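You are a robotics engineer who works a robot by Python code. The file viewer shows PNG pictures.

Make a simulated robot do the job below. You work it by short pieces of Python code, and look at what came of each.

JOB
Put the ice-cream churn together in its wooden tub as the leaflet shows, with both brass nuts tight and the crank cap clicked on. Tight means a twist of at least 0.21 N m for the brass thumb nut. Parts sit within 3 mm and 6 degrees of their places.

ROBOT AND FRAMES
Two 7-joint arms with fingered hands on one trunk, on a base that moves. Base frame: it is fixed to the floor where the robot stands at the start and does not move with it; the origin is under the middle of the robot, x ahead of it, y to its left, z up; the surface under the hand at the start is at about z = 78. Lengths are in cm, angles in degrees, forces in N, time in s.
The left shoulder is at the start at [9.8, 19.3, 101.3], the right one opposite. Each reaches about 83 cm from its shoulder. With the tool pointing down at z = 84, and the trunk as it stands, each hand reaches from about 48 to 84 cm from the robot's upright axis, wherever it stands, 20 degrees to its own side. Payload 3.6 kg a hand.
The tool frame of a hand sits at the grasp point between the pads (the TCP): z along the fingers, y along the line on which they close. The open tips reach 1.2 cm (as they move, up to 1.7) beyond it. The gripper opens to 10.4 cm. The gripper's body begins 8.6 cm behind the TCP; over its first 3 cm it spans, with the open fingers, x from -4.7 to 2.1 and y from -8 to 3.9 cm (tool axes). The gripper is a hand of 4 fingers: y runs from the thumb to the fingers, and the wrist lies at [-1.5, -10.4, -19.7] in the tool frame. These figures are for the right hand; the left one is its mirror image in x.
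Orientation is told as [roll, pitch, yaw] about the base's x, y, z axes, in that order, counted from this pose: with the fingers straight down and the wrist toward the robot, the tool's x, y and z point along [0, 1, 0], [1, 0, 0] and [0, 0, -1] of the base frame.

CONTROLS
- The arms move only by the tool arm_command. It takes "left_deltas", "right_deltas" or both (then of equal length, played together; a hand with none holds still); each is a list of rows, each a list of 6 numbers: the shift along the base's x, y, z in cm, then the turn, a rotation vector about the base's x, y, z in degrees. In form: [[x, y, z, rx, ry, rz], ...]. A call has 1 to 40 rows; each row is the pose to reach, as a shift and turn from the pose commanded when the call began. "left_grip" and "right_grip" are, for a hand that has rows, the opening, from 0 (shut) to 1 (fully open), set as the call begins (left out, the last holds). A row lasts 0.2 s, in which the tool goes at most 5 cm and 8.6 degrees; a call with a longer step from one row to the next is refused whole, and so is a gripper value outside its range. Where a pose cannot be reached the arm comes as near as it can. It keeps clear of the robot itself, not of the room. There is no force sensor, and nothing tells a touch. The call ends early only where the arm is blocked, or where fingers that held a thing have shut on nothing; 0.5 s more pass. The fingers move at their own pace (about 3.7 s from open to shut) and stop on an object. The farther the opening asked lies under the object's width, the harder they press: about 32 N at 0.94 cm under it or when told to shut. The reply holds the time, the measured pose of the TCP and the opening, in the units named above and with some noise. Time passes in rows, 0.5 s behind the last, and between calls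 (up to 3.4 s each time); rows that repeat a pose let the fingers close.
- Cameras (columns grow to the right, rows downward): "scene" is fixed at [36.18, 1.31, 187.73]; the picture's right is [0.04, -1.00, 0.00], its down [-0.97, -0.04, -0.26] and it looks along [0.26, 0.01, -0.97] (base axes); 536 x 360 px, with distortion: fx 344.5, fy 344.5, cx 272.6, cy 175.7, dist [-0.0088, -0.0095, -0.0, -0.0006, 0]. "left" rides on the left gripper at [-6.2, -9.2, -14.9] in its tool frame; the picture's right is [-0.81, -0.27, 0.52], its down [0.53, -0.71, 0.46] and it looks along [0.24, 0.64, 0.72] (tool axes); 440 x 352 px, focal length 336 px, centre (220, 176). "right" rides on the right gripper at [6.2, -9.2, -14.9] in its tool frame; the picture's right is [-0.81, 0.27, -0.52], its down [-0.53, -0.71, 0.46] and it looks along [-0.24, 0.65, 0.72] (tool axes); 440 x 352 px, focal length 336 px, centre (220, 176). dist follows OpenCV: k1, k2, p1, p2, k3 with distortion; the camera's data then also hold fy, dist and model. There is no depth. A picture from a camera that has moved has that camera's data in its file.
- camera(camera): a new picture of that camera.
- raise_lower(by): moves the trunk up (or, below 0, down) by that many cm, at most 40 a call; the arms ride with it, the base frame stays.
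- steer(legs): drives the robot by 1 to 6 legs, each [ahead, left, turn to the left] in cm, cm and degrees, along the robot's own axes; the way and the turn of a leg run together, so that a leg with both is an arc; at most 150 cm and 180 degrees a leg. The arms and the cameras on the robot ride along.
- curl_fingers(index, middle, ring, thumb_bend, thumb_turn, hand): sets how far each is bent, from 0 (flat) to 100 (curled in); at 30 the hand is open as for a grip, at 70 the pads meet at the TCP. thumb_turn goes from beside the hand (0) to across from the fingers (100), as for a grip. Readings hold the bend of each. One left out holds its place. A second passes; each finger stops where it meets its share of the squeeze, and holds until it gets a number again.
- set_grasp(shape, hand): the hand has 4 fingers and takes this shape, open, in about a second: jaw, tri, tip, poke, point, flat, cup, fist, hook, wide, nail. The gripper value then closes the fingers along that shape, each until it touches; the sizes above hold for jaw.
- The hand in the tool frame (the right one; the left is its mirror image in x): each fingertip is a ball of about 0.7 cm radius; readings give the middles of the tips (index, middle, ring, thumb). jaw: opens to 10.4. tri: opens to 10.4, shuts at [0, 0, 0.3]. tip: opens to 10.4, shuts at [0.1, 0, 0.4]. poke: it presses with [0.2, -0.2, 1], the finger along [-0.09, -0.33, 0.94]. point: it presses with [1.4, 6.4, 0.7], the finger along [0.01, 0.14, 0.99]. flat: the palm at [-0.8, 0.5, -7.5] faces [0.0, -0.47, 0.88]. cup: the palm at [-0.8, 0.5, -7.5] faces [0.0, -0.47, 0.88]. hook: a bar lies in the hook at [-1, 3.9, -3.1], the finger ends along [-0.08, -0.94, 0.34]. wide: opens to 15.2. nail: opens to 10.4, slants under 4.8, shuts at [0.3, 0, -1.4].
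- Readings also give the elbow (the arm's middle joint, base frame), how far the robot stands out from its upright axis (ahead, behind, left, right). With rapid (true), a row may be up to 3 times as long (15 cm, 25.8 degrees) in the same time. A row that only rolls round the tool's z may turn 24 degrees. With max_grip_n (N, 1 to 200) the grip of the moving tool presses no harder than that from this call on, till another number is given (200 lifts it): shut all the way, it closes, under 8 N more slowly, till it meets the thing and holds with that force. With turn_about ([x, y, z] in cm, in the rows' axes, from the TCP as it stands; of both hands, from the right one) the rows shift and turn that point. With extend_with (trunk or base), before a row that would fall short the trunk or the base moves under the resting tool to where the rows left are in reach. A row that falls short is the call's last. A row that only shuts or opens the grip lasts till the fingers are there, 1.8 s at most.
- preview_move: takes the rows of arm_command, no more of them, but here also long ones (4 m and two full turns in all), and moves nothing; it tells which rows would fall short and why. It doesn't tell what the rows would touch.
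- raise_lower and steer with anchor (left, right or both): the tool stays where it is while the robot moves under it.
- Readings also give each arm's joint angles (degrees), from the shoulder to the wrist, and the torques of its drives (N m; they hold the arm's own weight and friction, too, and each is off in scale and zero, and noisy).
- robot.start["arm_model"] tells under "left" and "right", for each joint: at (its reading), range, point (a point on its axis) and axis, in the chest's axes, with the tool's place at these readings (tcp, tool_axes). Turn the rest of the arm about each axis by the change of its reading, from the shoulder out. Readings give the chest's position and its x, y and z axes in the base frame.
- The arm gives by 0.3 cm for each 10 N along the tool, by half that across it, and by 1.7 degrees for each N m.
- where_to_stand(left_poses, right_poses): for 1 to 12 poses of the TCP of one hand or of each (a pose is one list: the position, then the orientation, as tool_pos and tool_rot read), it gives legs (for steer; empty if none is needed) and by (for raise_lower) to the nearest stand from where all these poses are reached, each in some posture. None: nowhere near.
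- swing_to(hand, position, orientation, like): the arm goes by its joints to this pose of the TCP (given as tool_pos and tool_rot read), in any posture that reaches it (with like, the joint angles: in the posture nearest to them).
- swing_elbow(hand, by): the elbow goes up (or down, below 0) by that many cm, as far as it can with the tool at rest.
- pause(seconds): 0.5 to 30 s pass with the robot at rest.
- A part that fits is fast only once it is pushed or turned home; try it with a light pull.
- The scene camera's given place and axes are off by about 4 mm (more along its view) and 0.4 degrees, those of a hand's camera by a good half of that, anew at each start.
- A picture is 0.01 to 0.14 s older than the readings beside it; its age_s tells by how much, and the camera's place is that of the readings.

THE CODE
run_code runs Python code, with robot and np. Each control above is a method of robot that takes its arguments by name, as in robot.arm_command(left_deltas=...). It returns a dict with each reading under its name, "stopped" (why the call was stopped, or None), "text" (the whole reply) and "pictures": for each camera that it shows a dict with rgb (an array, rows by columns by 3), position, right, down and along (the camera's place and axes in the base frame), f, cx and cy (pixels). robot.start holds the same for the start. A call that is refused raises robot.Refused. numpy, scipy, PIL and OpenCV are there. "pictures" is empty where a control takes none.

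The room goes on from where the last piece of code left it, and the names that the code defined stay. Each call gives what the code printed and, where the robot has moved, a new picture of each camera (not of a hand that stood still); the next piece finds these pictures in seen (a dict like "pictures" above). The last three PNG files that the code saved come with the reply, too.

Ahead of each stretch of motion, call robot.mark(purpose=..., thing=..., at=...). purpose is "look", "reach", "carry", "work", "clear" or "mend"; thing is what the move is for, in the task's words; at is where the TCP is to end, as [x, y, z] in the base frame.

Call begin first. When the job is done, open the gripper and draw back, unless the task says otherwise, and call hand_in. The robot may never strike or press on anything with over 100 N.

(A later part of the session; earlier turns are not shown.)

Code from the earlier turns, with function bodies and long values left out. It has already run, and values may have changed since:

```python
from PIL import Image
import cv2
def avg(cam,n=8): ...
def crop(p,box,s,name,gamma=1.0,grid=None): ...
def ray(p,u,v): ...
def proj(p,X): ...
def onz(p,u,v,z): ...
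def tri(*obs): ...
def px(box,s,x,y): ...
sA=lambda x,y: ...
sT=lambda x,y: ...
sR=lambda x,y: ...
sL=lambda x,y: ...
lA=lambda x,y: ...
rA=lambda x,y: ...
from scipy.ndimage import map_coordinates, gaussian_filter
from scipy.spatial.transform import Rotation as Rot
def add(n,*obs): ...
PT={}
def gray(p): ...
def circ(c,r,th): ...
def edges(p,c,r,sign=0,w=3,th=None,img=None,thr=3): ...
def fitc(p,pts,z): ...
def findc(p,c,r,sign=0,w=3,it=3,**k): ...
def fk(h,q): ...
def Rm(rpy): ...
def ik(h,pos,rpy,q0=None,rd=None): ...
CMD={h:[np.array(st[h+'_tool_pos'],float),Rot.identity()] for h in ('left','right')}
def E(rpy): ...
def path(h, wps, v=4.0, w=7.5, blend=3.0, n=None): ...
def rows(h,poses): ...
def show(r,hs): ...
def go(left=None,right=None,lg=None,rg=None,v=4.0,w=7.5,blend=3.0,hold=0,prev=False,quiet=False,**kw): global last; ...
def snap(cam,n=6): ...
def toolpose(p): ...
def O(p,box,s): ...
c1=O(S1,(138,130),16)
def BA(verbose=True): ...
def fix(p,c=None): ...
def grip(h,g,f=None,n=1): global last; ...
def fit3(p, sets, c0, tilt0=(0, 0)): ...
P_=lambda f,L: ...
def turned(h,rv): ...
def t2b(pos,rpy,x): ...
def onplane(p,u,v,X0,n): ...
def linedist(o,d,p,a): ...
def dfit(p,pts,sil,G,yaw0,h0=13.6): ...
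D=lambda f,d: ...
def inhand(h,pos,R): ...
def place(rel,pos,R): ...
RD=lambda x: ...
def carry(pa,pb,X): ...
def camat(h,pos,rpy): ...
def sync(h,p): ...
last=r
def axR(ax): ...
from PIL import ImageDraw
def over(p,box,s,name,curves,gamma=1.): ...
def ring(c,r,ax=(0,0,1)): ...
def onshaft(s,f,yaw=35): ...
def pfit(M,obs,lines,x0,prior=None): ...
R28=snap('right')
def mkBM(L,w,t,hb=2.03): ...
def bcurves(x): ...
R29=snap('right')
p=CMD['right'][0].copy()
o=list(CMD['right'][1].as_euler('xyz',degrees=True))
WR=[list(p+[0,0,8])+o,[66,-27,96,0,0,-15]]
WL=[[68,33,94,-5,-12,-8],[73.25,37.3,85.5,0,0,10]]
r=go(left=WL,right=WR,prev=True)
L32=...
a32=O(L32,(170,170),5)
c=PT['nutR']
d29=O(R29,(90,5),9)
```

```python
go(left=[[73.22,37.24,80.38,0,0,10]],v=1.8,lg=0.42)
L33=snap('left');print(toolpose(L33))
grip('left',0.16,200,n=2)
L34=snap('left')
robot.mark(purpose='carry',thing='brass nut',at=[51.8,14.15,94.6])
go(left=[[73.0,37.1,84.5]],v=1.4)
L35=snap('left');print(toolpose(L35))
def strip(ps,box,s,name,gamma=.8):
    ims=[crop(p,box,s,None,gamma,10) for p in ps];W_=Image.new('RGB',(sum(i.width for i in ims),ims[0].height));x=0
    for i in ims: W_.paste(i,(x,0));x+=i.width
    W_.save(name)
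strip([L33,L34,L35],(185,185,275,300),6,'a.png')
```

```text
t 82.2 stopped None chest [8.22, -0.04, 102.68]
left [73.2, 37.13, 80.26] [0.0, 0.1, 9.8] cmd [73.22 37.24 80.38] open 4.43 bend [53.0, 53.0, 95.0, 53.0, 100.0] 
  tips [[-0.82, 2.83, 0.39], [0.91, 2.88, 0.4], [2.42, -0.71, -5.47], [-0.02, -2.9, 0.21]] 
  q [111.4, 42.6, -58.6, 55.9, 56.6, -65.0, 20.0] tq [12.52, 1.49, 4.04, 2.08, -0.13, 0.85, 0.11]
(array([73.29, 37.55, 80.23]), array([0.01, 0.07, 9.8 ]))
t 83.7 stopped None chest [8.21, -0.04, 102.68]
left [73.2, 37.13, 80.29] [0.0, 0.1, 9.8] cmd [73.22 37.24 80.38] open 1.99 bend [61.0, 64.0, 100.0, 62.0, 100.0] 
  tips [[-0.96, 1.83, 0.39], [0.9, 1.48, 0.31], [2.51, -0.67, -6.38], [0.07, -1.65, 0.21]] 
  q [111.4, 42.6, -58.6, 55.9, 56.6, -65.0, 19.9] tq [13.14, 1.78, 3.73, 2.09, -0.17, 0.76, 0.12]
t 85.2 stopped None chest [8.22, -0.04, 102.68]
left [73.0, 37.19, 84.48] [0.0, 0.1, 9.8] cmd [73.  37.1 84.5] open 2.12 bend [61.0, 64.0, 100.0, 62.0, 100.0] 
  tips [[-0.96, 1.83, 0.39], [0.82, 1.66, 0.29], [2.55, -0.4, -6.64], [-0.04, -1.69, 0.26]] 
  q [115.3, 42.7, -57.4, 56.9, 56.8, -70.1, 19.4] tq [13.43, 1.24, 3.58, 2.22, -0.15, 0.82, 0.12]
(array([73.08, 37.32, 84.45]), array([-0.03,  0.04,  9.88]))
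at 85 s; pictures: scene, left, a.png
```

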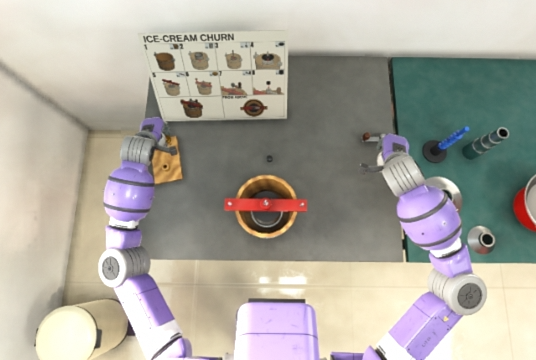

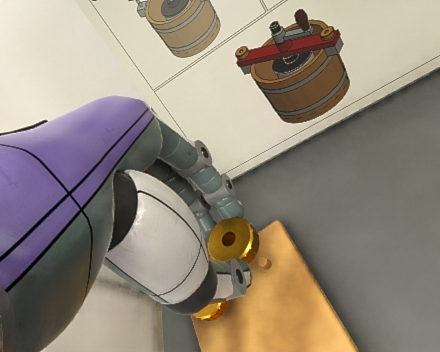

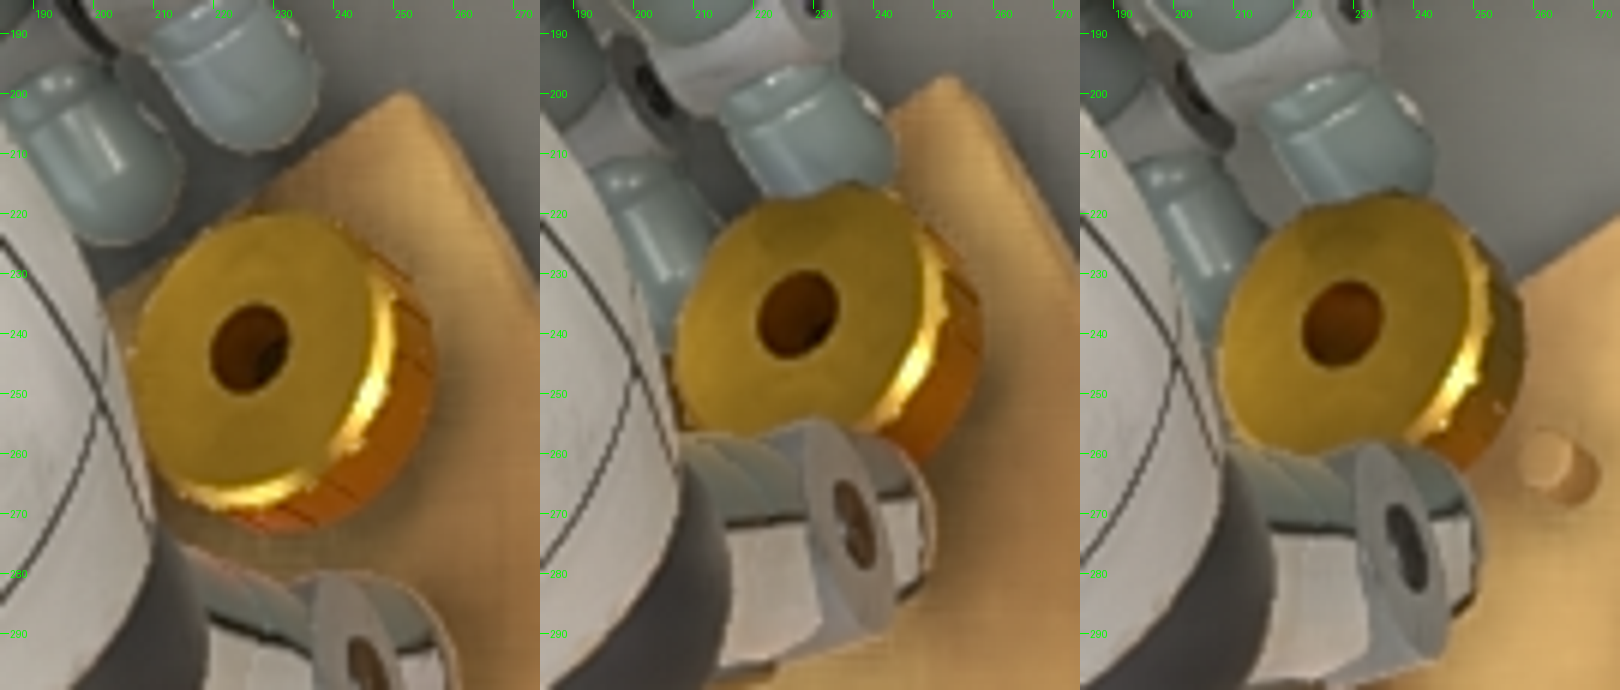

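```python
s33=O(L33,(185,185),6);s35=O(L35,(185,185),6)
add('nutR',s33(249,349))
W=[[66,30,98,0,0,6],[51.75,14.1,98.8,0,0,0]]
r=go(left=W,prev=True)
if 'every row is in reach' in r['text']:
    go(left=W,v=3.2,w=6,blend=6)
    L36=snap('left');S36=snap('scene');print(toolpose(L36))
    crop(L36,(185,150,440,320),5,'a.png',grid=10,gamma=.8)
```

```text
every row is in reach
left fingertips at the last pose, as now bent (base frame): [[53.7, 13.3, 98.4], [53.4, 15.1, 98.5], [51.4, 16.7, 105.4], [50.1, 14.2, 98.6]]
t 88.3 stopped None chest [8.23, -0.04, 102.65]
left [51.85, 14.25, 98.77] [0.1, 0.0, 0.1] cmd [51.75 14.1  98.8 ] open 2.18 bend [61.0, 64.0, 100.0, 62.0, 100.0] 
  tips [[-0.96, 1.83, 0.39], [0.82, 1.66, 0.29], [2.55, -0.4, -6.64], [0.01, -1.67, 0.16]] 
  q [133.7, 46.4, -63.0, 117.9, 73.3, -103.1, 64.9] tq [9.51, -0.56, 4.61, -2.04, -0.65, 0.54, 0.1]
(array([51.81, 14.27, 98.85]), array([ 0.1 , -0.02,  0.21]))
at 88 s; pictures: scene, left, a.png
```

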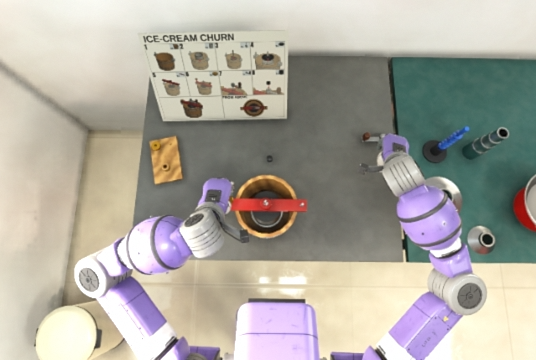

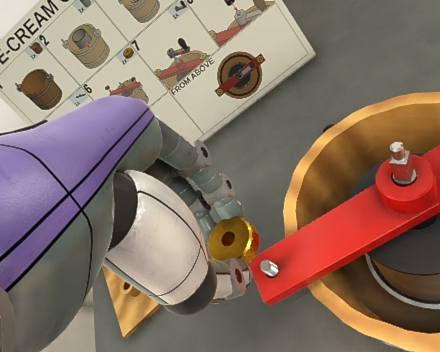

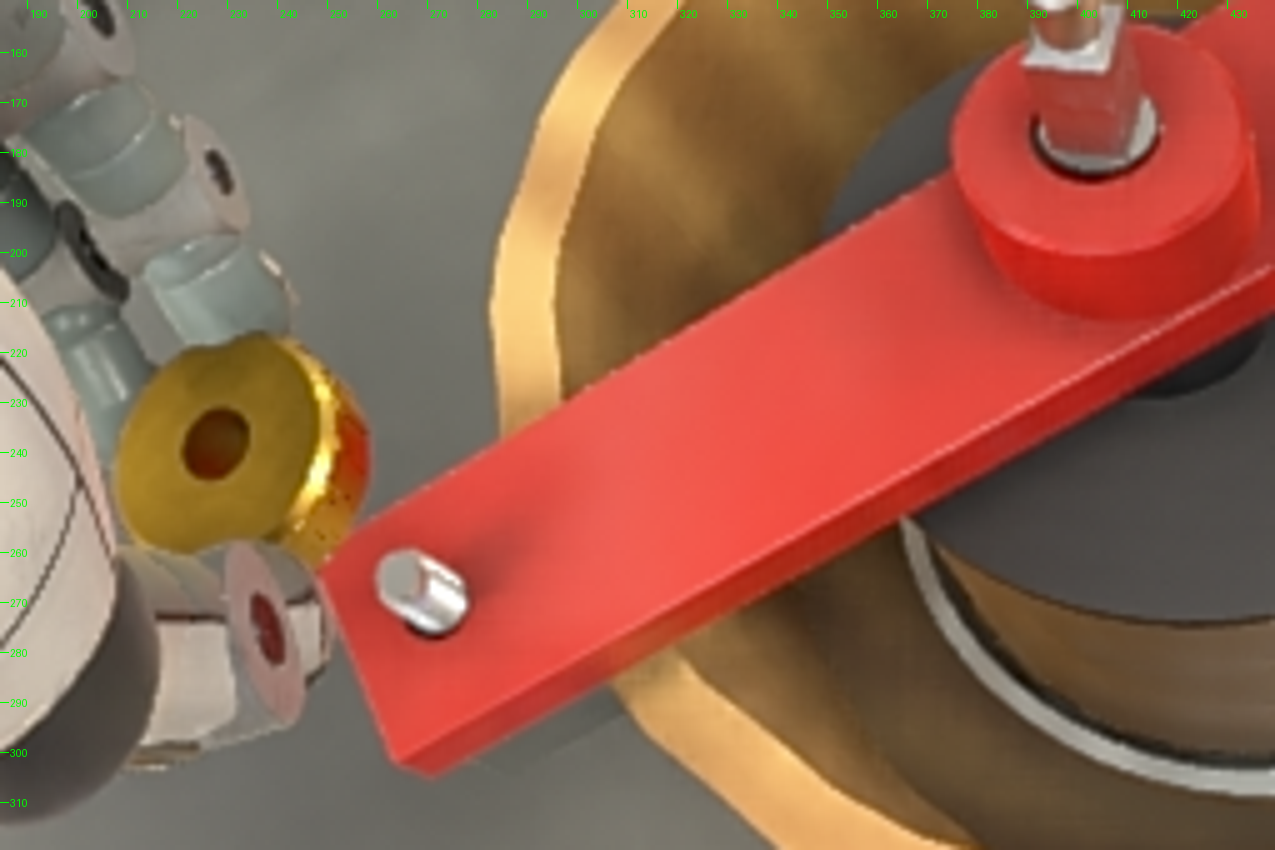

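```python
a36=O(L36,(185,150),5);add('studL',a36(399,578))
BA(['nutR','studL','studR']);print(L36['own'],L33['own'])
dz=fix(L33)['position'][2]-PT['nutR'][2];print('nut top below camera',dz)
print('L33',findc(L33,PT['nutR'],.43,1,w=2)[:3])
z=fix(L36)['position'][2]-dz
n36=onz(fix(L36),*a36(217,444)[1:],z);print(n36,findc(L36,n36,.43,1,w=2)[:3],'stud',onz(fix(L36),*a36(399,578)[1:],PT['studL'][2]))
top33=P_(s33,[(137,340),(165,270),(215,225),(265,212),(320,224)]);bot33=P_(s33,[(436,370),(420,440),(375,505),(310,532)])
top36=P_(a36,[(116,465),(135,400),(175,355),(265,332),(125,520),(160,548)]);bot36=P_(a36,[(372,445),(362,505),(335,550)])
print(fit3(L33,[(top33,1.42,0),(bot33,1.46,-.9)],PT['nutR']));print(fit3(L36,[(top36,1.42,0),(bot36,1.46,-.9)],n36))
over(L33,(185,195,285,295),7,'a.png',[ring(PT['nutR'],.43),ring(PT['nutR']-[0,0,.12],1.45),ring(PT['nutR']-[0,0,.9],1.45)])
over(L36,(185,195,285,295),7,'b.png',[ring(n36,.43),ring(n36-[0,0,.12],1.45),ring(n36-[0,0,.9],1.45),[n36,n36-[0,0,7]]])
crop(L36,(375,130,435,200),13,'c.png',grid=10)
```

```text
nutR [73.23 37.35 80.49] [0.13 0.1  0.23] [0.1, 0.3, 0.1, 0.2, 0.2, 0.2, 0.3, 0.1]
studL [51.78 14.15 94.02] [0.06 0.06 0.11] [0.2, 0.6, 0.9, 0.3, 0.6, 0.5, 0.2, 0.5, 0.3, 0.5, 0.1]
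studR [52.42 -5.93 93.95] [0.07 0.07 0.14] [0.2, 0.3, 0.1, 0.3, 0.6, 0.2, 0.2, 0.3]
{'scene': array([-0.06,  0.2 ,  0.43, -0.63, -0.14, -0.21]), 'left': array([-0.1 , -0.25, -0.33,  0.26, -0.12,  0.04]), 'right': array([-0.07, -0.08,  0.25, -0.05,  0.01,  0.09])} 54.985910127452286
[-0.01  0.03 -0.01 -0.03 -0.01  0.01] [-0.   -0.03  0.01  0.02 -0.   -0.  ]
nut top below camera 15.15472805954694
L33 (array([73.23, 37.35,  0.42]), 0.005, 60)
[51.83 13.95 99.08] (array([51.84, 13.97,  0.42]), 0.006, 60) stud [51.78 14.15 94.02]
(array([73.27, 37.52, 80.16]), array([-0.12,  0.13,  0.98]), np.float64(0.008))
(array([52.21, 14.11, 98.43]), array([ 0.04, -0.11,  0.99]), np.float64(0.013))
at 88 s; pictures: a.png, b.png, c.png
```

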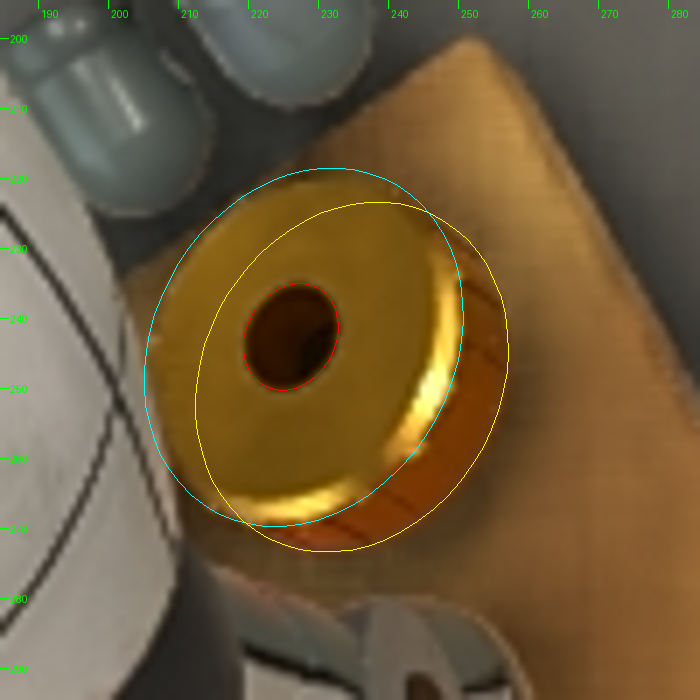

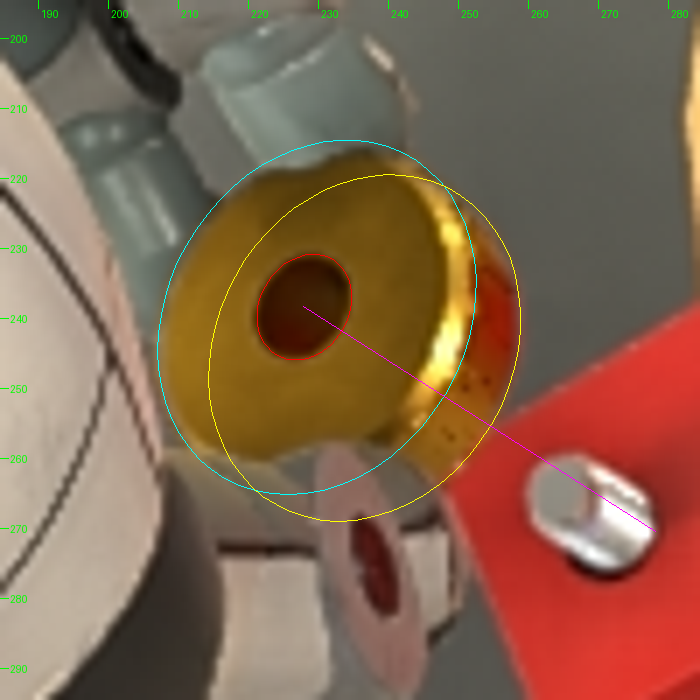

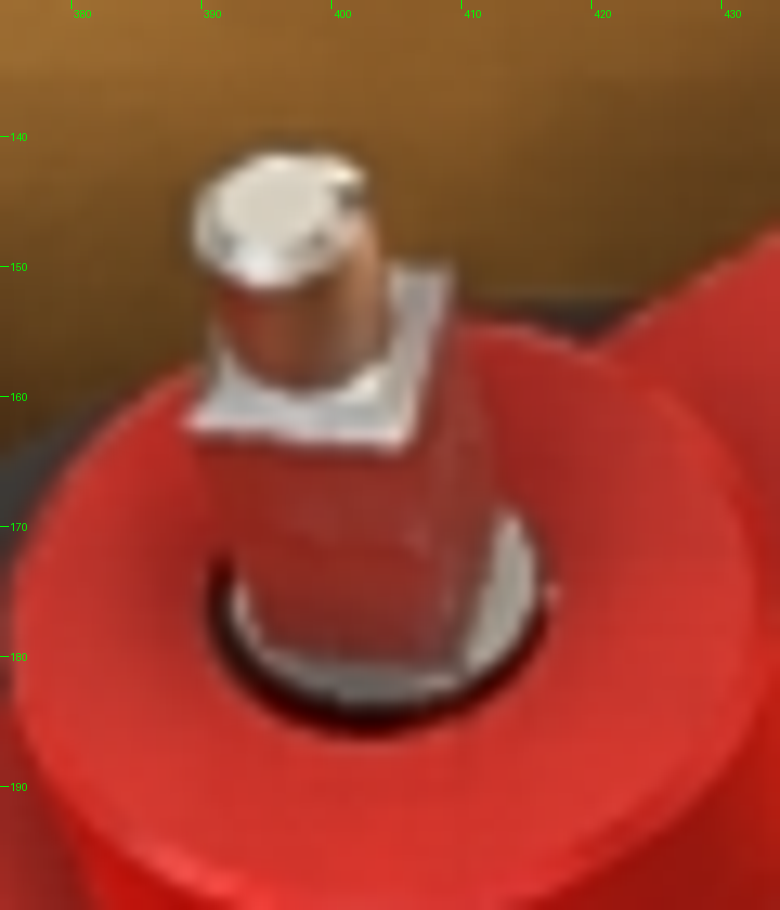

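```python
c36=O(L36,(375,130),13)
go(left=[[51.69,14.28,97],[51.69,14.28,95.3]],v=1.0,blend=.5)
go(left=[[51.69,14.28,94.65]],v=.3)
L37=snap('left');print(toolpose(L37))
crop(L37,(185,150,440,320),5,'a.png',grid=10,gamma=.8)
```

```text
t 89.8 stopped None chest [8.22, -0.04, 102.66]
left [51.57, 14.38, 95.25] [0.0, 0.1, 0.1] cmd [51.69 14.28 95.3 ] open 2.17 bend [61.0, 64.0, 100.0, 62.0, 100.0] 
  tips [[-0.8, 1.96, 0.51], [0.82, 1.66, 0.29], [2.55, -0.4, -6.64], [-0.1, -1.75, 0.21]] 
  q [129.2, 48.4, -64.2, 121.7, 69.8, -100.3, 66.4] tq [9.94, -0.46, 4.75, -1.93, -0.74, 0.41, 0.1]
t 90.8 stopped None chest [8.22, -0.04, 102.66]
left [51.61, 14.32, 94.71] [0.0, 0.0, 0.2] cmd [51.69 14.28 94.65] open 2.17 bend [61.0, 64.0, 100.0, 62.0, 100.0] 
  tips [[-0.8, 1.96, 0.51], [0.82, 1.66, 0.29], [2.55, -0.4, -6.64], [-0.1, -1.75, 0.21]] 
  q [128.4, 48.7, -64.5, 122.2, 69.0, -99.8, 66.7] tq [9.46, 0.09, 4.43, -1.08, -0.83, 0.46, 0.12]
(array([51.75, 14.49, 94.59]), array([ 0.13, -0.08,  0.18]))
at 91 s; pictures: scene, left, a.png
```

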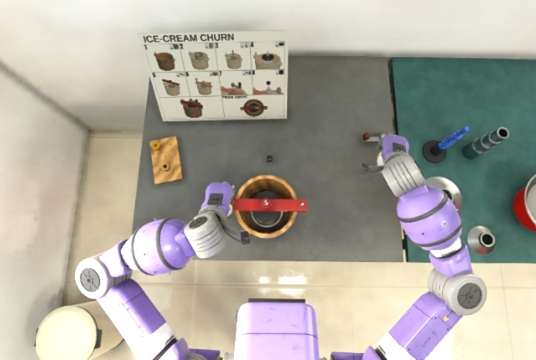

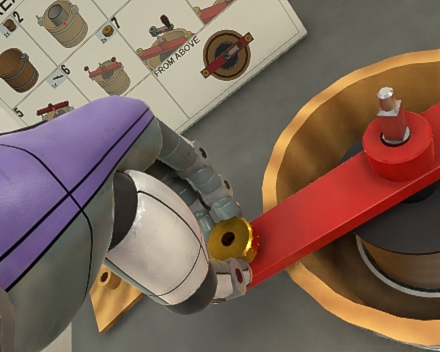

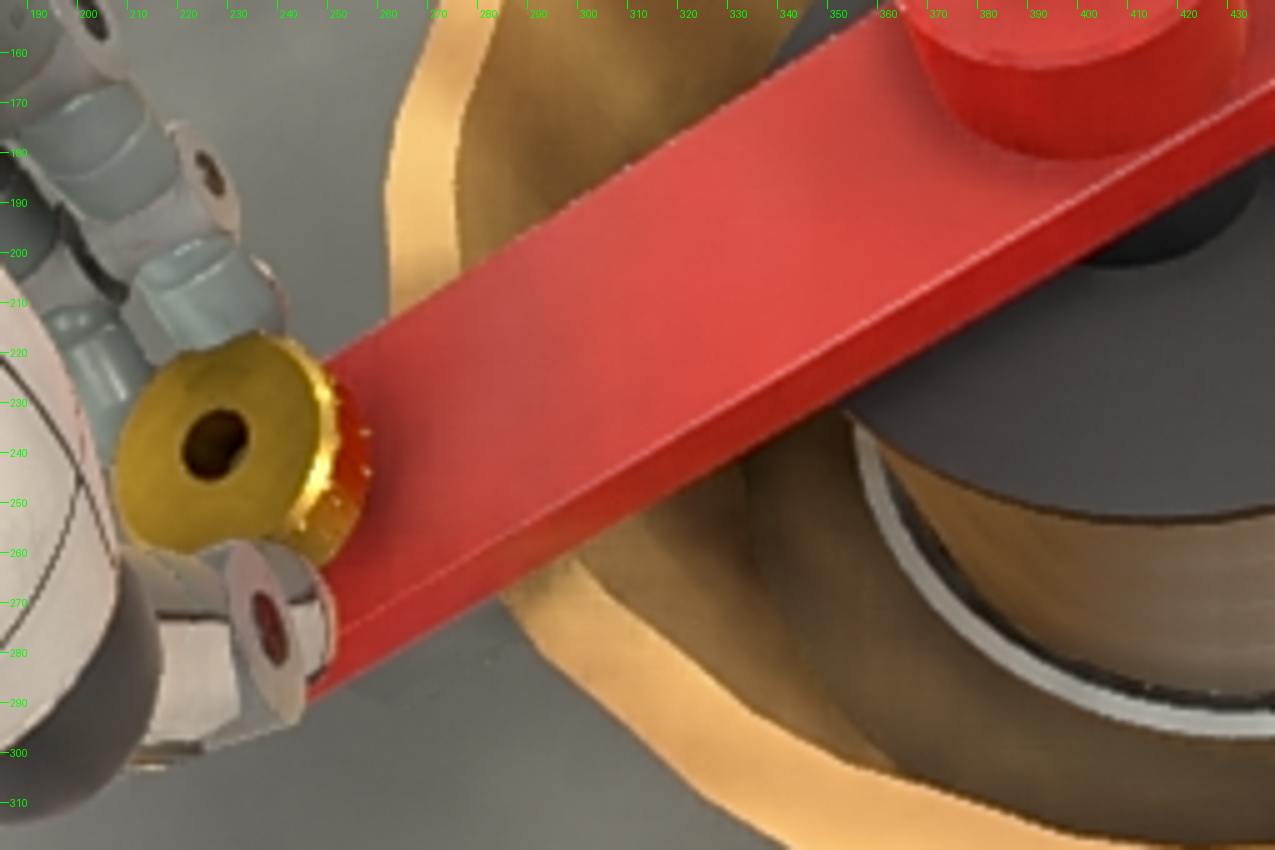

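```python
def jac(h,rd=None,pt=(0,0,0)):
    rd=rd or last;q=np.array(rd[h+'_joint angles']);C=np.array(rd['chest axes']).T;p0,R0_,_=fk(h,q);J=np.zeros((6,7));p0=p0+R0_@np.array(pt)
    for i in range(7):
        d=q.copy();d[i]+=.01;p,R,_=fk(h,d);p=p+R@np.array(pt)
        J[:3,i]=C@(p-p0)/100/np.radians(.01);J[3:,i]=C@Rot.from_matrix(R@R0_.T).as_rotvec()/np.radians(.01)
    return J
def fz(h,t0):
    d=np.array(last[h+'_joint torques'])-t0;j=jac(h)[2];w_=1/np.array([.5,.5,.3,.3,.1,.1,.03])**2
    return -(j*w_)@d/((j*w_)@j)
t0=np.array([9.7,-0.3,4.6,-1.6,-0.75,0.45,0.11])
for z in (94.35,94.1):
    go(left=[[51.69,14.28,z]],v=.3);F=fz('left',t0);print('Fdown',F)
    if F>3:break
L38=snap('left');print(toolpose(L38));print(jac('left').round(2))
strip([L37,L38],(185,185,285,300),7,'a.png')
```

```text
t 91.5 stopped None chest [8.21, -0.04, 102.66]
left [51.82, 14.39, 94.57] [0.0, -0.1, 0.2] cmd [51.69 14.28 94.35] open 2.16 bend [61.0, 64.0, 100.0, 62.0, 100.0] 
  tips [[-0.8, 1.96, 0.51], [0.94, 1.51, 0.3], [2.55, -0.4, -6.64], [-0.1, -1.75, 0.21]] 
  q [128.1, 48.8, -64.6, 122.5, 68.7, -99.6, 66.8] tq [9.41, 0.1, 4.22, -1.69, -0.69, 0.34, 0.11]
Fdown 0.9337362024925345
t 91.9 stopped None chest [8.29, 0.05, 102.48]
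left [51.85, 14.38, 94.52] [0.0, -0.1, 0.1] cmd [51.69 14.28 94.1 ] open 2.17 bend [62.0, 65.0, 100.0, 62.0, 100.0] 
  tips [[-0.75, 1.74, 0.32], [0.94, 1.51, 0.3], [2.55, -0.4, -6.64], [-0.1, -1.75, 0.21]] 
  q [128.0, 48.8, -64.6, 122.4, 68.5, -99.5, 66.8] tq [7.96, 0.15, 3.37, -1.2, -0.7, 0.34, 0.15]
Fdown 2.58585606707386
(array([51.69, 14.46, 94.35]), array([ 0.12, -0.18,  0.16]))
[[ 0.07  0.05  0.05 -0.22 -0.18  0.07  0.01]
 [-0.    0.42 -0.05 -0.15 -0.08 -0.2  -0.04]
 [ 0.42  0.    0.35 -0.03 -0.09  0.05  0.01]
 [-0.   -0.01 -0.66  0.34 -0.21 -0.73 -0.6 ]
 [-1.   -0.   -0.75 -0.28  0.91 -0.4  -0.  ]
 [-0.    1.   -0.01 -0.9  -0.37 -0.56  0.8 ]]
at 92 s; pictures: scene, a.png
```

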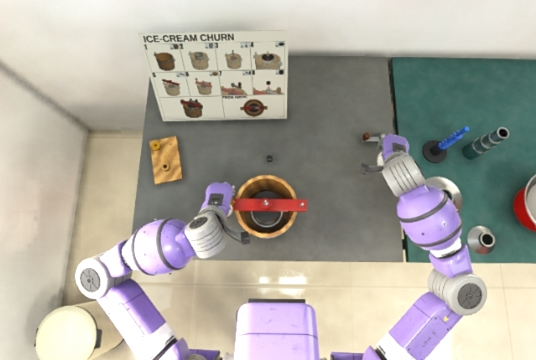

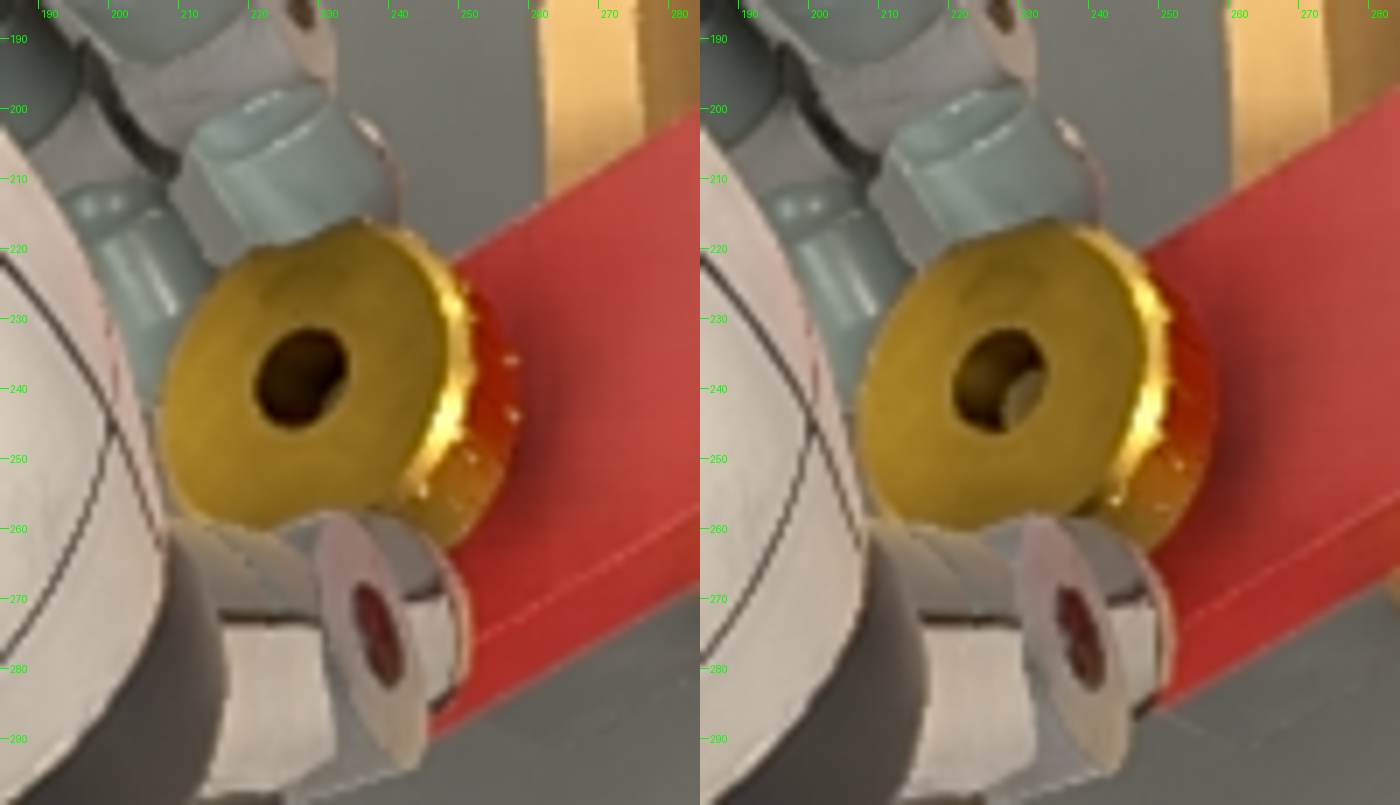

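```python
def turn(h,axis,yaw1,z1,off=None,step=8,g=None,prev=False,quiet=False,**kw):
    p0,R0_=CMD[h];e0=R0_.as_euler('xyz',degrees=True);n=int(np.ceil(abs(yaw1-e0[2])/step))+1
    wt=np.ones(n);wt[0]=wt[-1]=.5;u=np.cumsum(wt)/wt.sum()
    r0=np.array([p0[0]-axis[0],p0[1]-axis[1],0]);PO=[]
    for t in u:
        a=t*(yaw1-e0[2]);r_=E([0,0,a]).apply(r0)
        if off is not None: r_=r_*(1-t)+t*np.array(off)
        PO.append(np.array([axis[0]+r_[0],axis[1]+r_[1],p0[2]+t*(z1-p0[2]),e0[0],e0[1],e0[2]+a]))
    a={h+'_deltas':rows(h,PO)}
    if prev: r=robot.preview_move(**a);print(r['text'][:200]);return r
    if g is not None: a[h+'_grip']=g
    global last
    r=robot.arm_command(**a,**kw);last=r;CMD[h]=[PO[-1][:3].copy(),E(PO[-1][3:])]
    if r['stopped']: print(r['text'])
    if not quiet: show(r,[h])
    return r
AXL=[51.79,14.08]
r=turn('left',AXL,-120,94.0,prev=True)
if 'every row is in reach' in r['text']:
    robot.mark(purpose='work',thing='brass nut',at=[51.8,14.1,94.0])
    turn('left',AXL,-120,94.0)
    L39=snap('left');S39=snap('scene');print(toolpose(L39))
    strip([L38,L39],(185,185,285,300),7,'a.png');crop(S39,(205,170,315,245),10,'c.png',grid=10,gamma=.7)
```

```text
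every row is in reach
left fingertips at the last pose, as now bent (base frame): [[50.5, 13.0, 93.7], [52.1, 12.4, 93.7], [54.4, 13.3, 100.6], [52.9, 15.6, 93.8]]
t 95.5 stopped None chest [8.25, -0.02, 102.54]
left [52.08, 14.13, 94.33] [0.3, 0.0, -119.8] cmd [52.01 14.07 94.  ] open 2.15 bend [62.0, 64.0, 100.0, 62.0, 100.0] 
  tips [[-0.95, 1.8, 0.29], [0.84, 1.62, 0.27], [2.55, -0.4, -6.64], [0.09, -1.66, 0.14]] 
  q [123.6, 36.9, -58.7, 77.7, 118.7, -107.0, -67.0] tq [9.92, 0.82, 2.2, 0.88, 0.12, -0.8, 0.15]
(array([51.94, 14.  , 94.13]), array([   0.3 ,   -0.21, -119.95]))
at 95 s; pictures: scene, left, a.png, c.png
```

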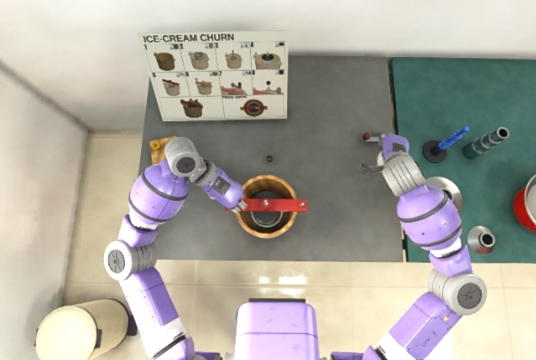

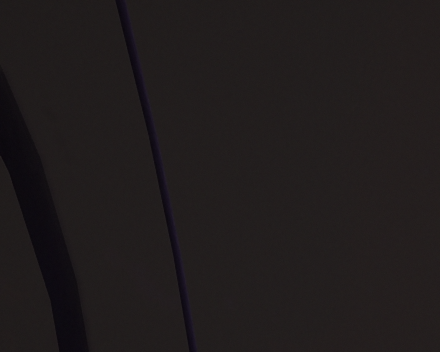

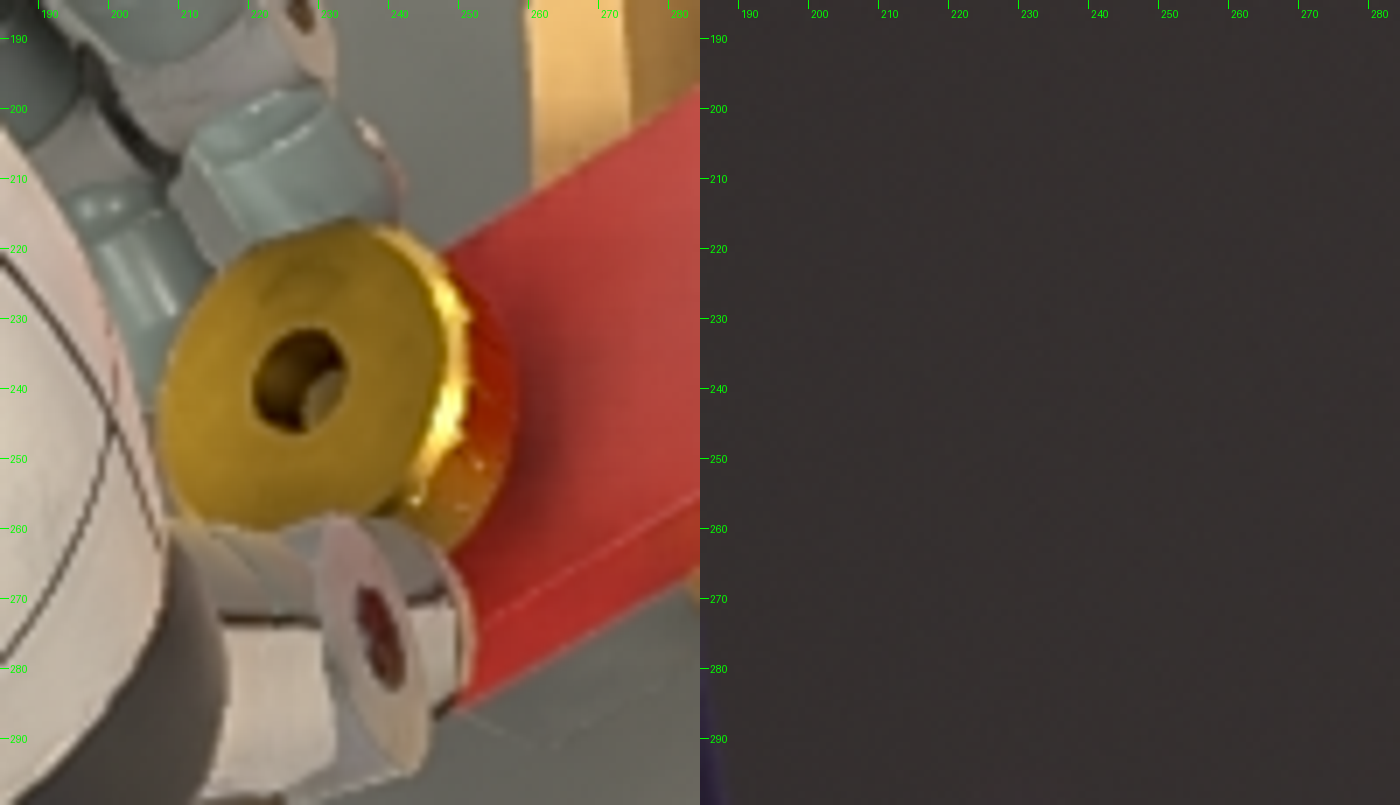

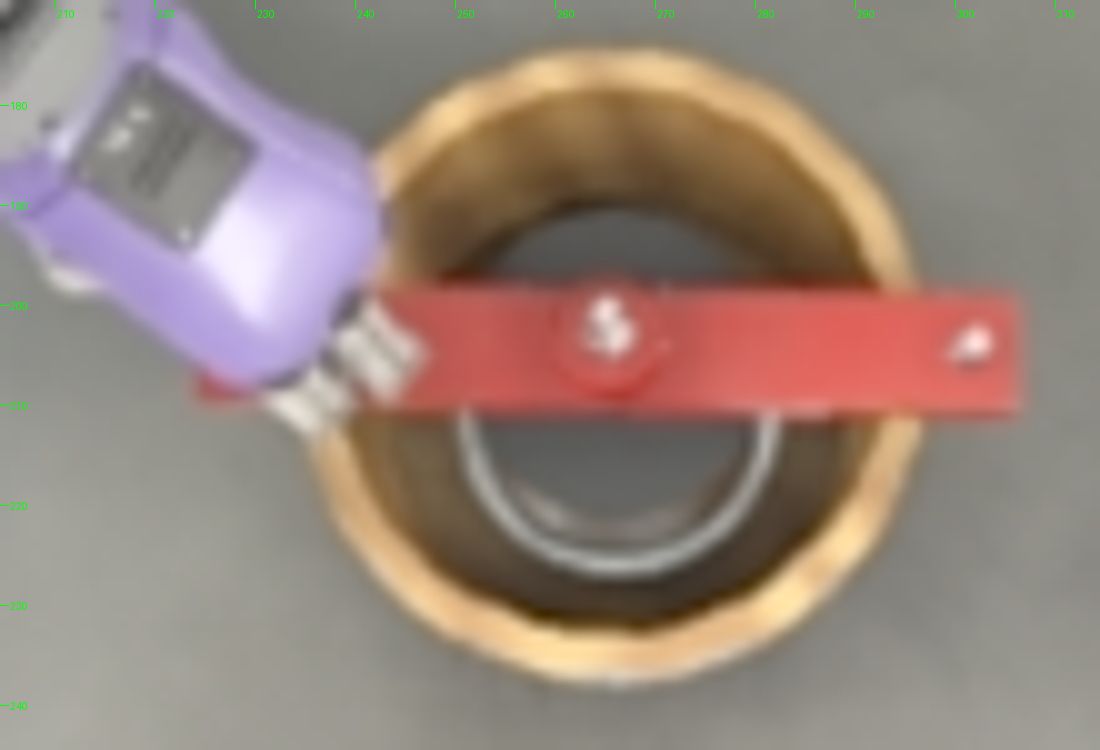

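```python
p=CMD['left'][0].copy()
go(left=[[p[0]-.08,p[1],94.25]],lg=0.37,hold=2)
AXL=[51.79,14.1]
turn('left',AXL,8,94.25,off=[0,0.05,0])
L40=snap('left');print(toolpose(L40))
strip([L38,L40],(185,185,285,300),7,'a.png')
```

```text
t 96.5 stopped None chest [8.26, 0.03, 102.58]
left [52.08, 14.22, 94.23] [0.1, 0.2, -119.7] cmd [51.93 14.07 94.25] open 3.86 bend [56.0, 56.0, 100.0, 57.0, 100.0] 
  tips [[-0.9, 2.63, 0.35], [0.9, 2.6, 0.37], [2.51, -0.46, -6.34], [0.07, -2.63, 0.22]] 
  q [124.5, 37.4, -60.6, 78.0, 119.6, -106.3, -67.3] tq [11.62, 0.26, 4.24, 0.73, 0.84, 0.35, 0.12]
t 100.4 stopped None chest [8.28, 0.03, 102.52]
left [51.76, 14.29, 94.31] [-0.2, -0.3, 8.4] cmd [51.79 14.15 94.25] open 3.7 bend [55.0, 55.0, 95.0, 56.0, 100.0] 
  tips [[-0.86, 2.63, 0.38], [0.93, 2.58, 0.44], [2.52, -0.75, -5.44], [-0.02, -2.7, 0.37]] 
  q [134.3, 47.7, -72.2, 122.3, 69.0, -100.8, 77.0] tq [9.99, -0.76, 4.4, -2.05, -0.91, 0.23, 0.12]
(array([51.86, 14.39, 94.28]), array([-0.2 , -0.29,  8.3 ]))
at 100 s; pictures: scene, left, a.png
```

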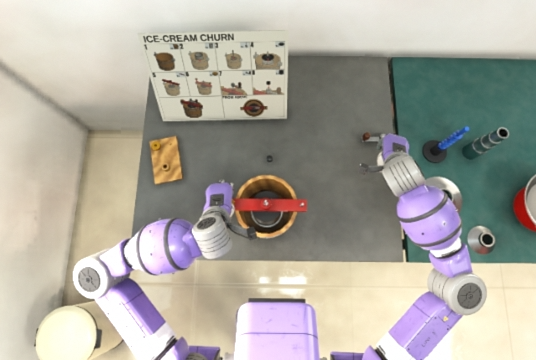

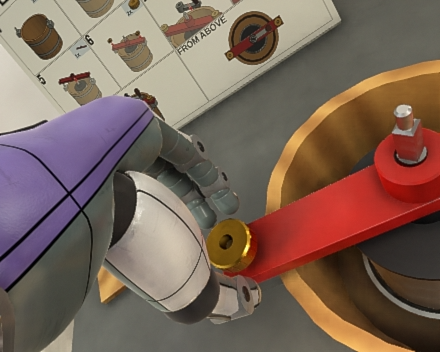

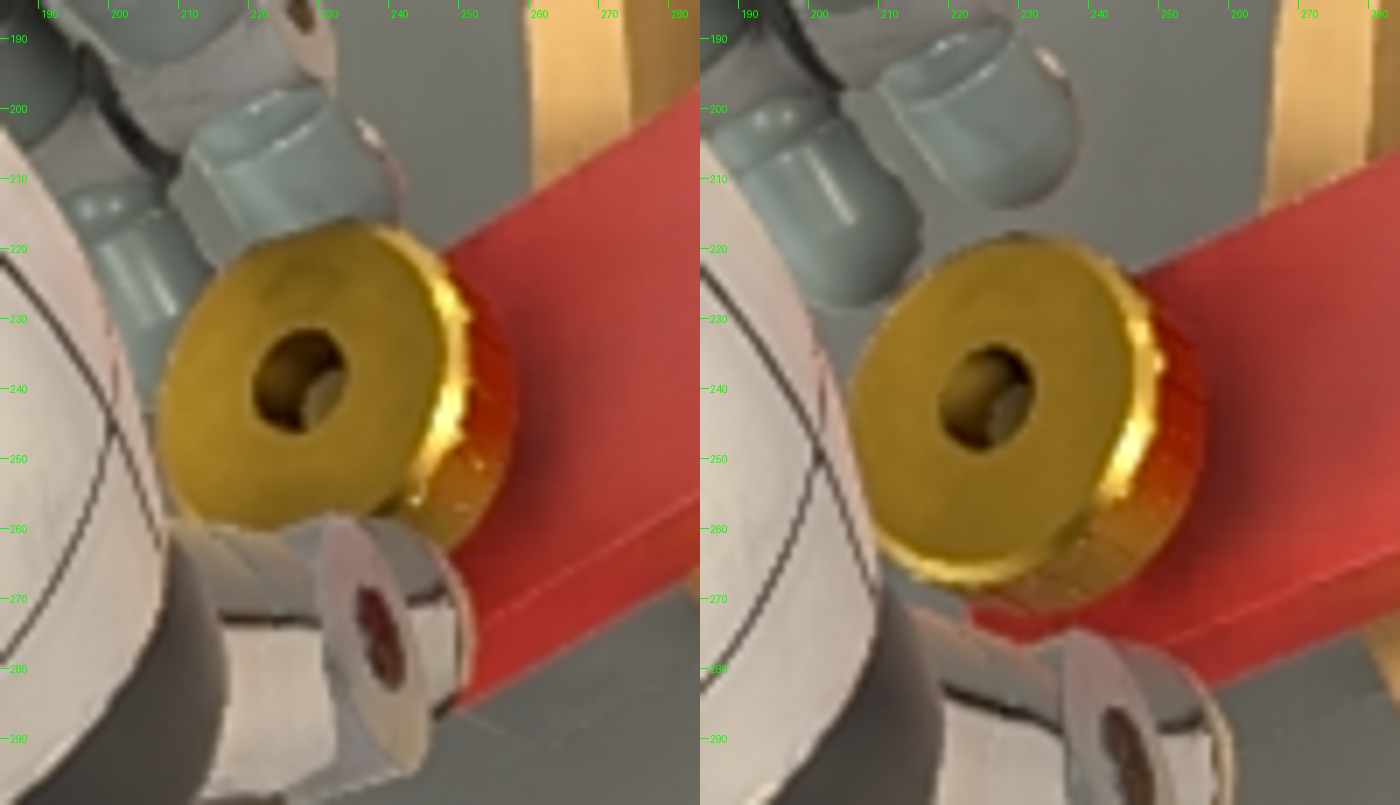

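```python
def nutz(p,stud):
    g=gaussian_filter(np.array(p['rgb'],float)[...,0]-np.array(p['rgb'],float)[...,2],3)[228:255,214:238];v,u=np.unravel_index(g.argmin(),g.shape)
    o,d=ray(fix(p),u+214,v+228);t=(stud[:2]-o[:2])@d[:2]/(d[:2]@d[:2]);X=o+t*d
    a=findc(p,X,.42,1,w=2.5,img=np.array(p['rgb'],float)[...,0]-np.array(p['rgb'],float)[...,2])[0];X[:2]=a[:2];d=X-o
    t=(stud[:2]-o[:2])@d[:2]/(d[:2]@d[:2]);return o+t*d
print(nutz(L37,PT['studL']),nutz(L38,PT['studL']),nutz(L40,PT['studL']))
def brief(h): r=last;print('  ',r['clock'],r[h+'_tool_pos'],r[h+'_tool_rot'],'open',r[h+'_opening'],'tips',[r[h+'_fingertips'][i] for i in (0,1,3)],'\n     q',r[h+'_joint angles'],'tq',r[h+'_joint torques'])
def stroke(yaw1=-100,g=0.16,dz=-.08):
    p=CMD['left'][0].copy();p[2]+=dz
    go(left=[p],lg=g,hold=3,quiet=True);brief('left')
    turn('left',p[:2],yaw1,p[2],step=11,quiet=True);brief('left')
    return snap('left',3)
def back(yaw0=22,dz=0.):
    p=CMD['left'][0].copy();p[2]+=dz
    go(left=[p],lg=0.38,hold=1,quiet=True)
    turn('left',p[:2],yaw0,p[2],step=15,quiet=True);brief('left')
    return snap('left',3)
A1=stroke();B1=None
if last['left_joint torques'][6]>0.02:
    B1=back();print(nutz(B1,PT['studL']))
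strip([L40,A1]+([B1] if B1 else []),(185,185,285,300),5.5,'a.png')
```

```text
[51.78 14.14 94.87] [51.76 14.17 94.53] [51.77 14.16 94.65]
   102.3 [51.56, 14.26, 94.2] [-0.2, -0.2, 8.3] open 2.09 tips [[-0.83, 1.68, 0.38], [1.01, 1.61, 0.23], [0.01, -1.78, 0.21]] 
     q [134.1, 47.7, -72.3, 122.5, 68.9, -100.7, 77.1] tq [9.74, -0.08, 4.39, -2.48, -1.41, 0.31, 0.09]
   104.9 [51.89, 14.29, 94.2] [0.1, 0.0, -100.1] open 2.2 tips [[-0.8, 1.78, 0.33], [1.01, 1.61, 0.23], [0.02, -1.57, 0.25]] 
     q [122.5, 44.4, -59.6, 88.1, 116.2, -94.5, -49.7] tq [11.74, -0.31, 4.45, 0.62, 1.68, 0.15, 0.21]
   108.9 [51.85, 14.31, 94.2] [0.2, -0.2, 22.2] open 3.8 tips [[-0.83, 2.67, 0.37], [0.93, 2.76, 0.46], [0.03, -2.85, 0.3]] 
     q [140.2, 43.8, -79.7, 120.6, 70.1, -106.3, 92.1] tq [9.76, -1.45, 4.5, -2.33, -0.78, 0.12, 0.1]
[51.74 14.18 94.63]
at 109 s; pictures: scene, left, a.png
```

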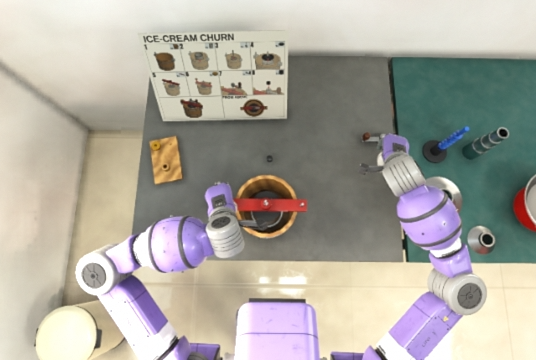

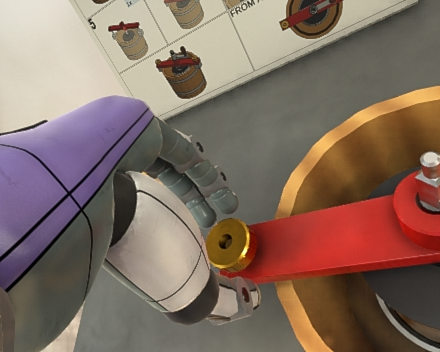

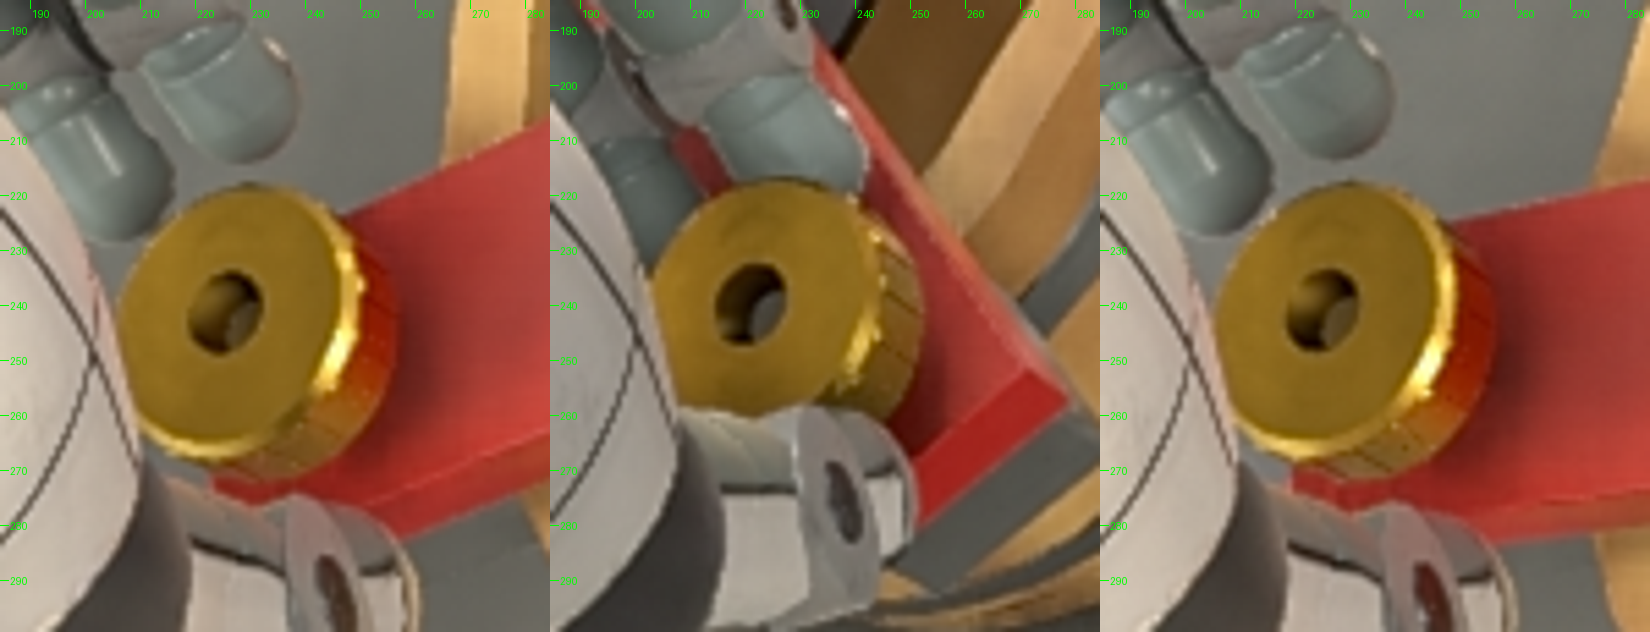

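```python
def holes(ps,stud,name):
    ims=[]
    for p in ps:
        X=nutz(p,stud);u,v=proj(fix(p),X)[0];s=16
        M=np.array([[s,0,-(u-11)*s],[0,s,-(v-11)*s]]);a=cv2.warpAffine((255*(np.array(p['rgb'])/255)**.7).astype(np.float32),M,(22*s,22*s),flags=cv2.INTER_CUBIC).clip(0,255).astype(np.uint8)
        im=Image.fromarray(a);d=ImageDraw.Draw(im)
        for k in range(0,9):
            uu,vv=proj(fix(p),X-[0,0,.1*k])[0];x,y=(uu-u+11)*s,(vv-v+11)*s;d.ellipse([x-1,y-1,x+1,y+1],fill=(0,255,0))
        ims.append(np.array(im))
    Image.fromarray(np.hstack(ims)).save(name)
holes([L37,L38,L40,B1],PT['studL'],'a.png')
```

```text
at 109 s; pictures: a.png
```

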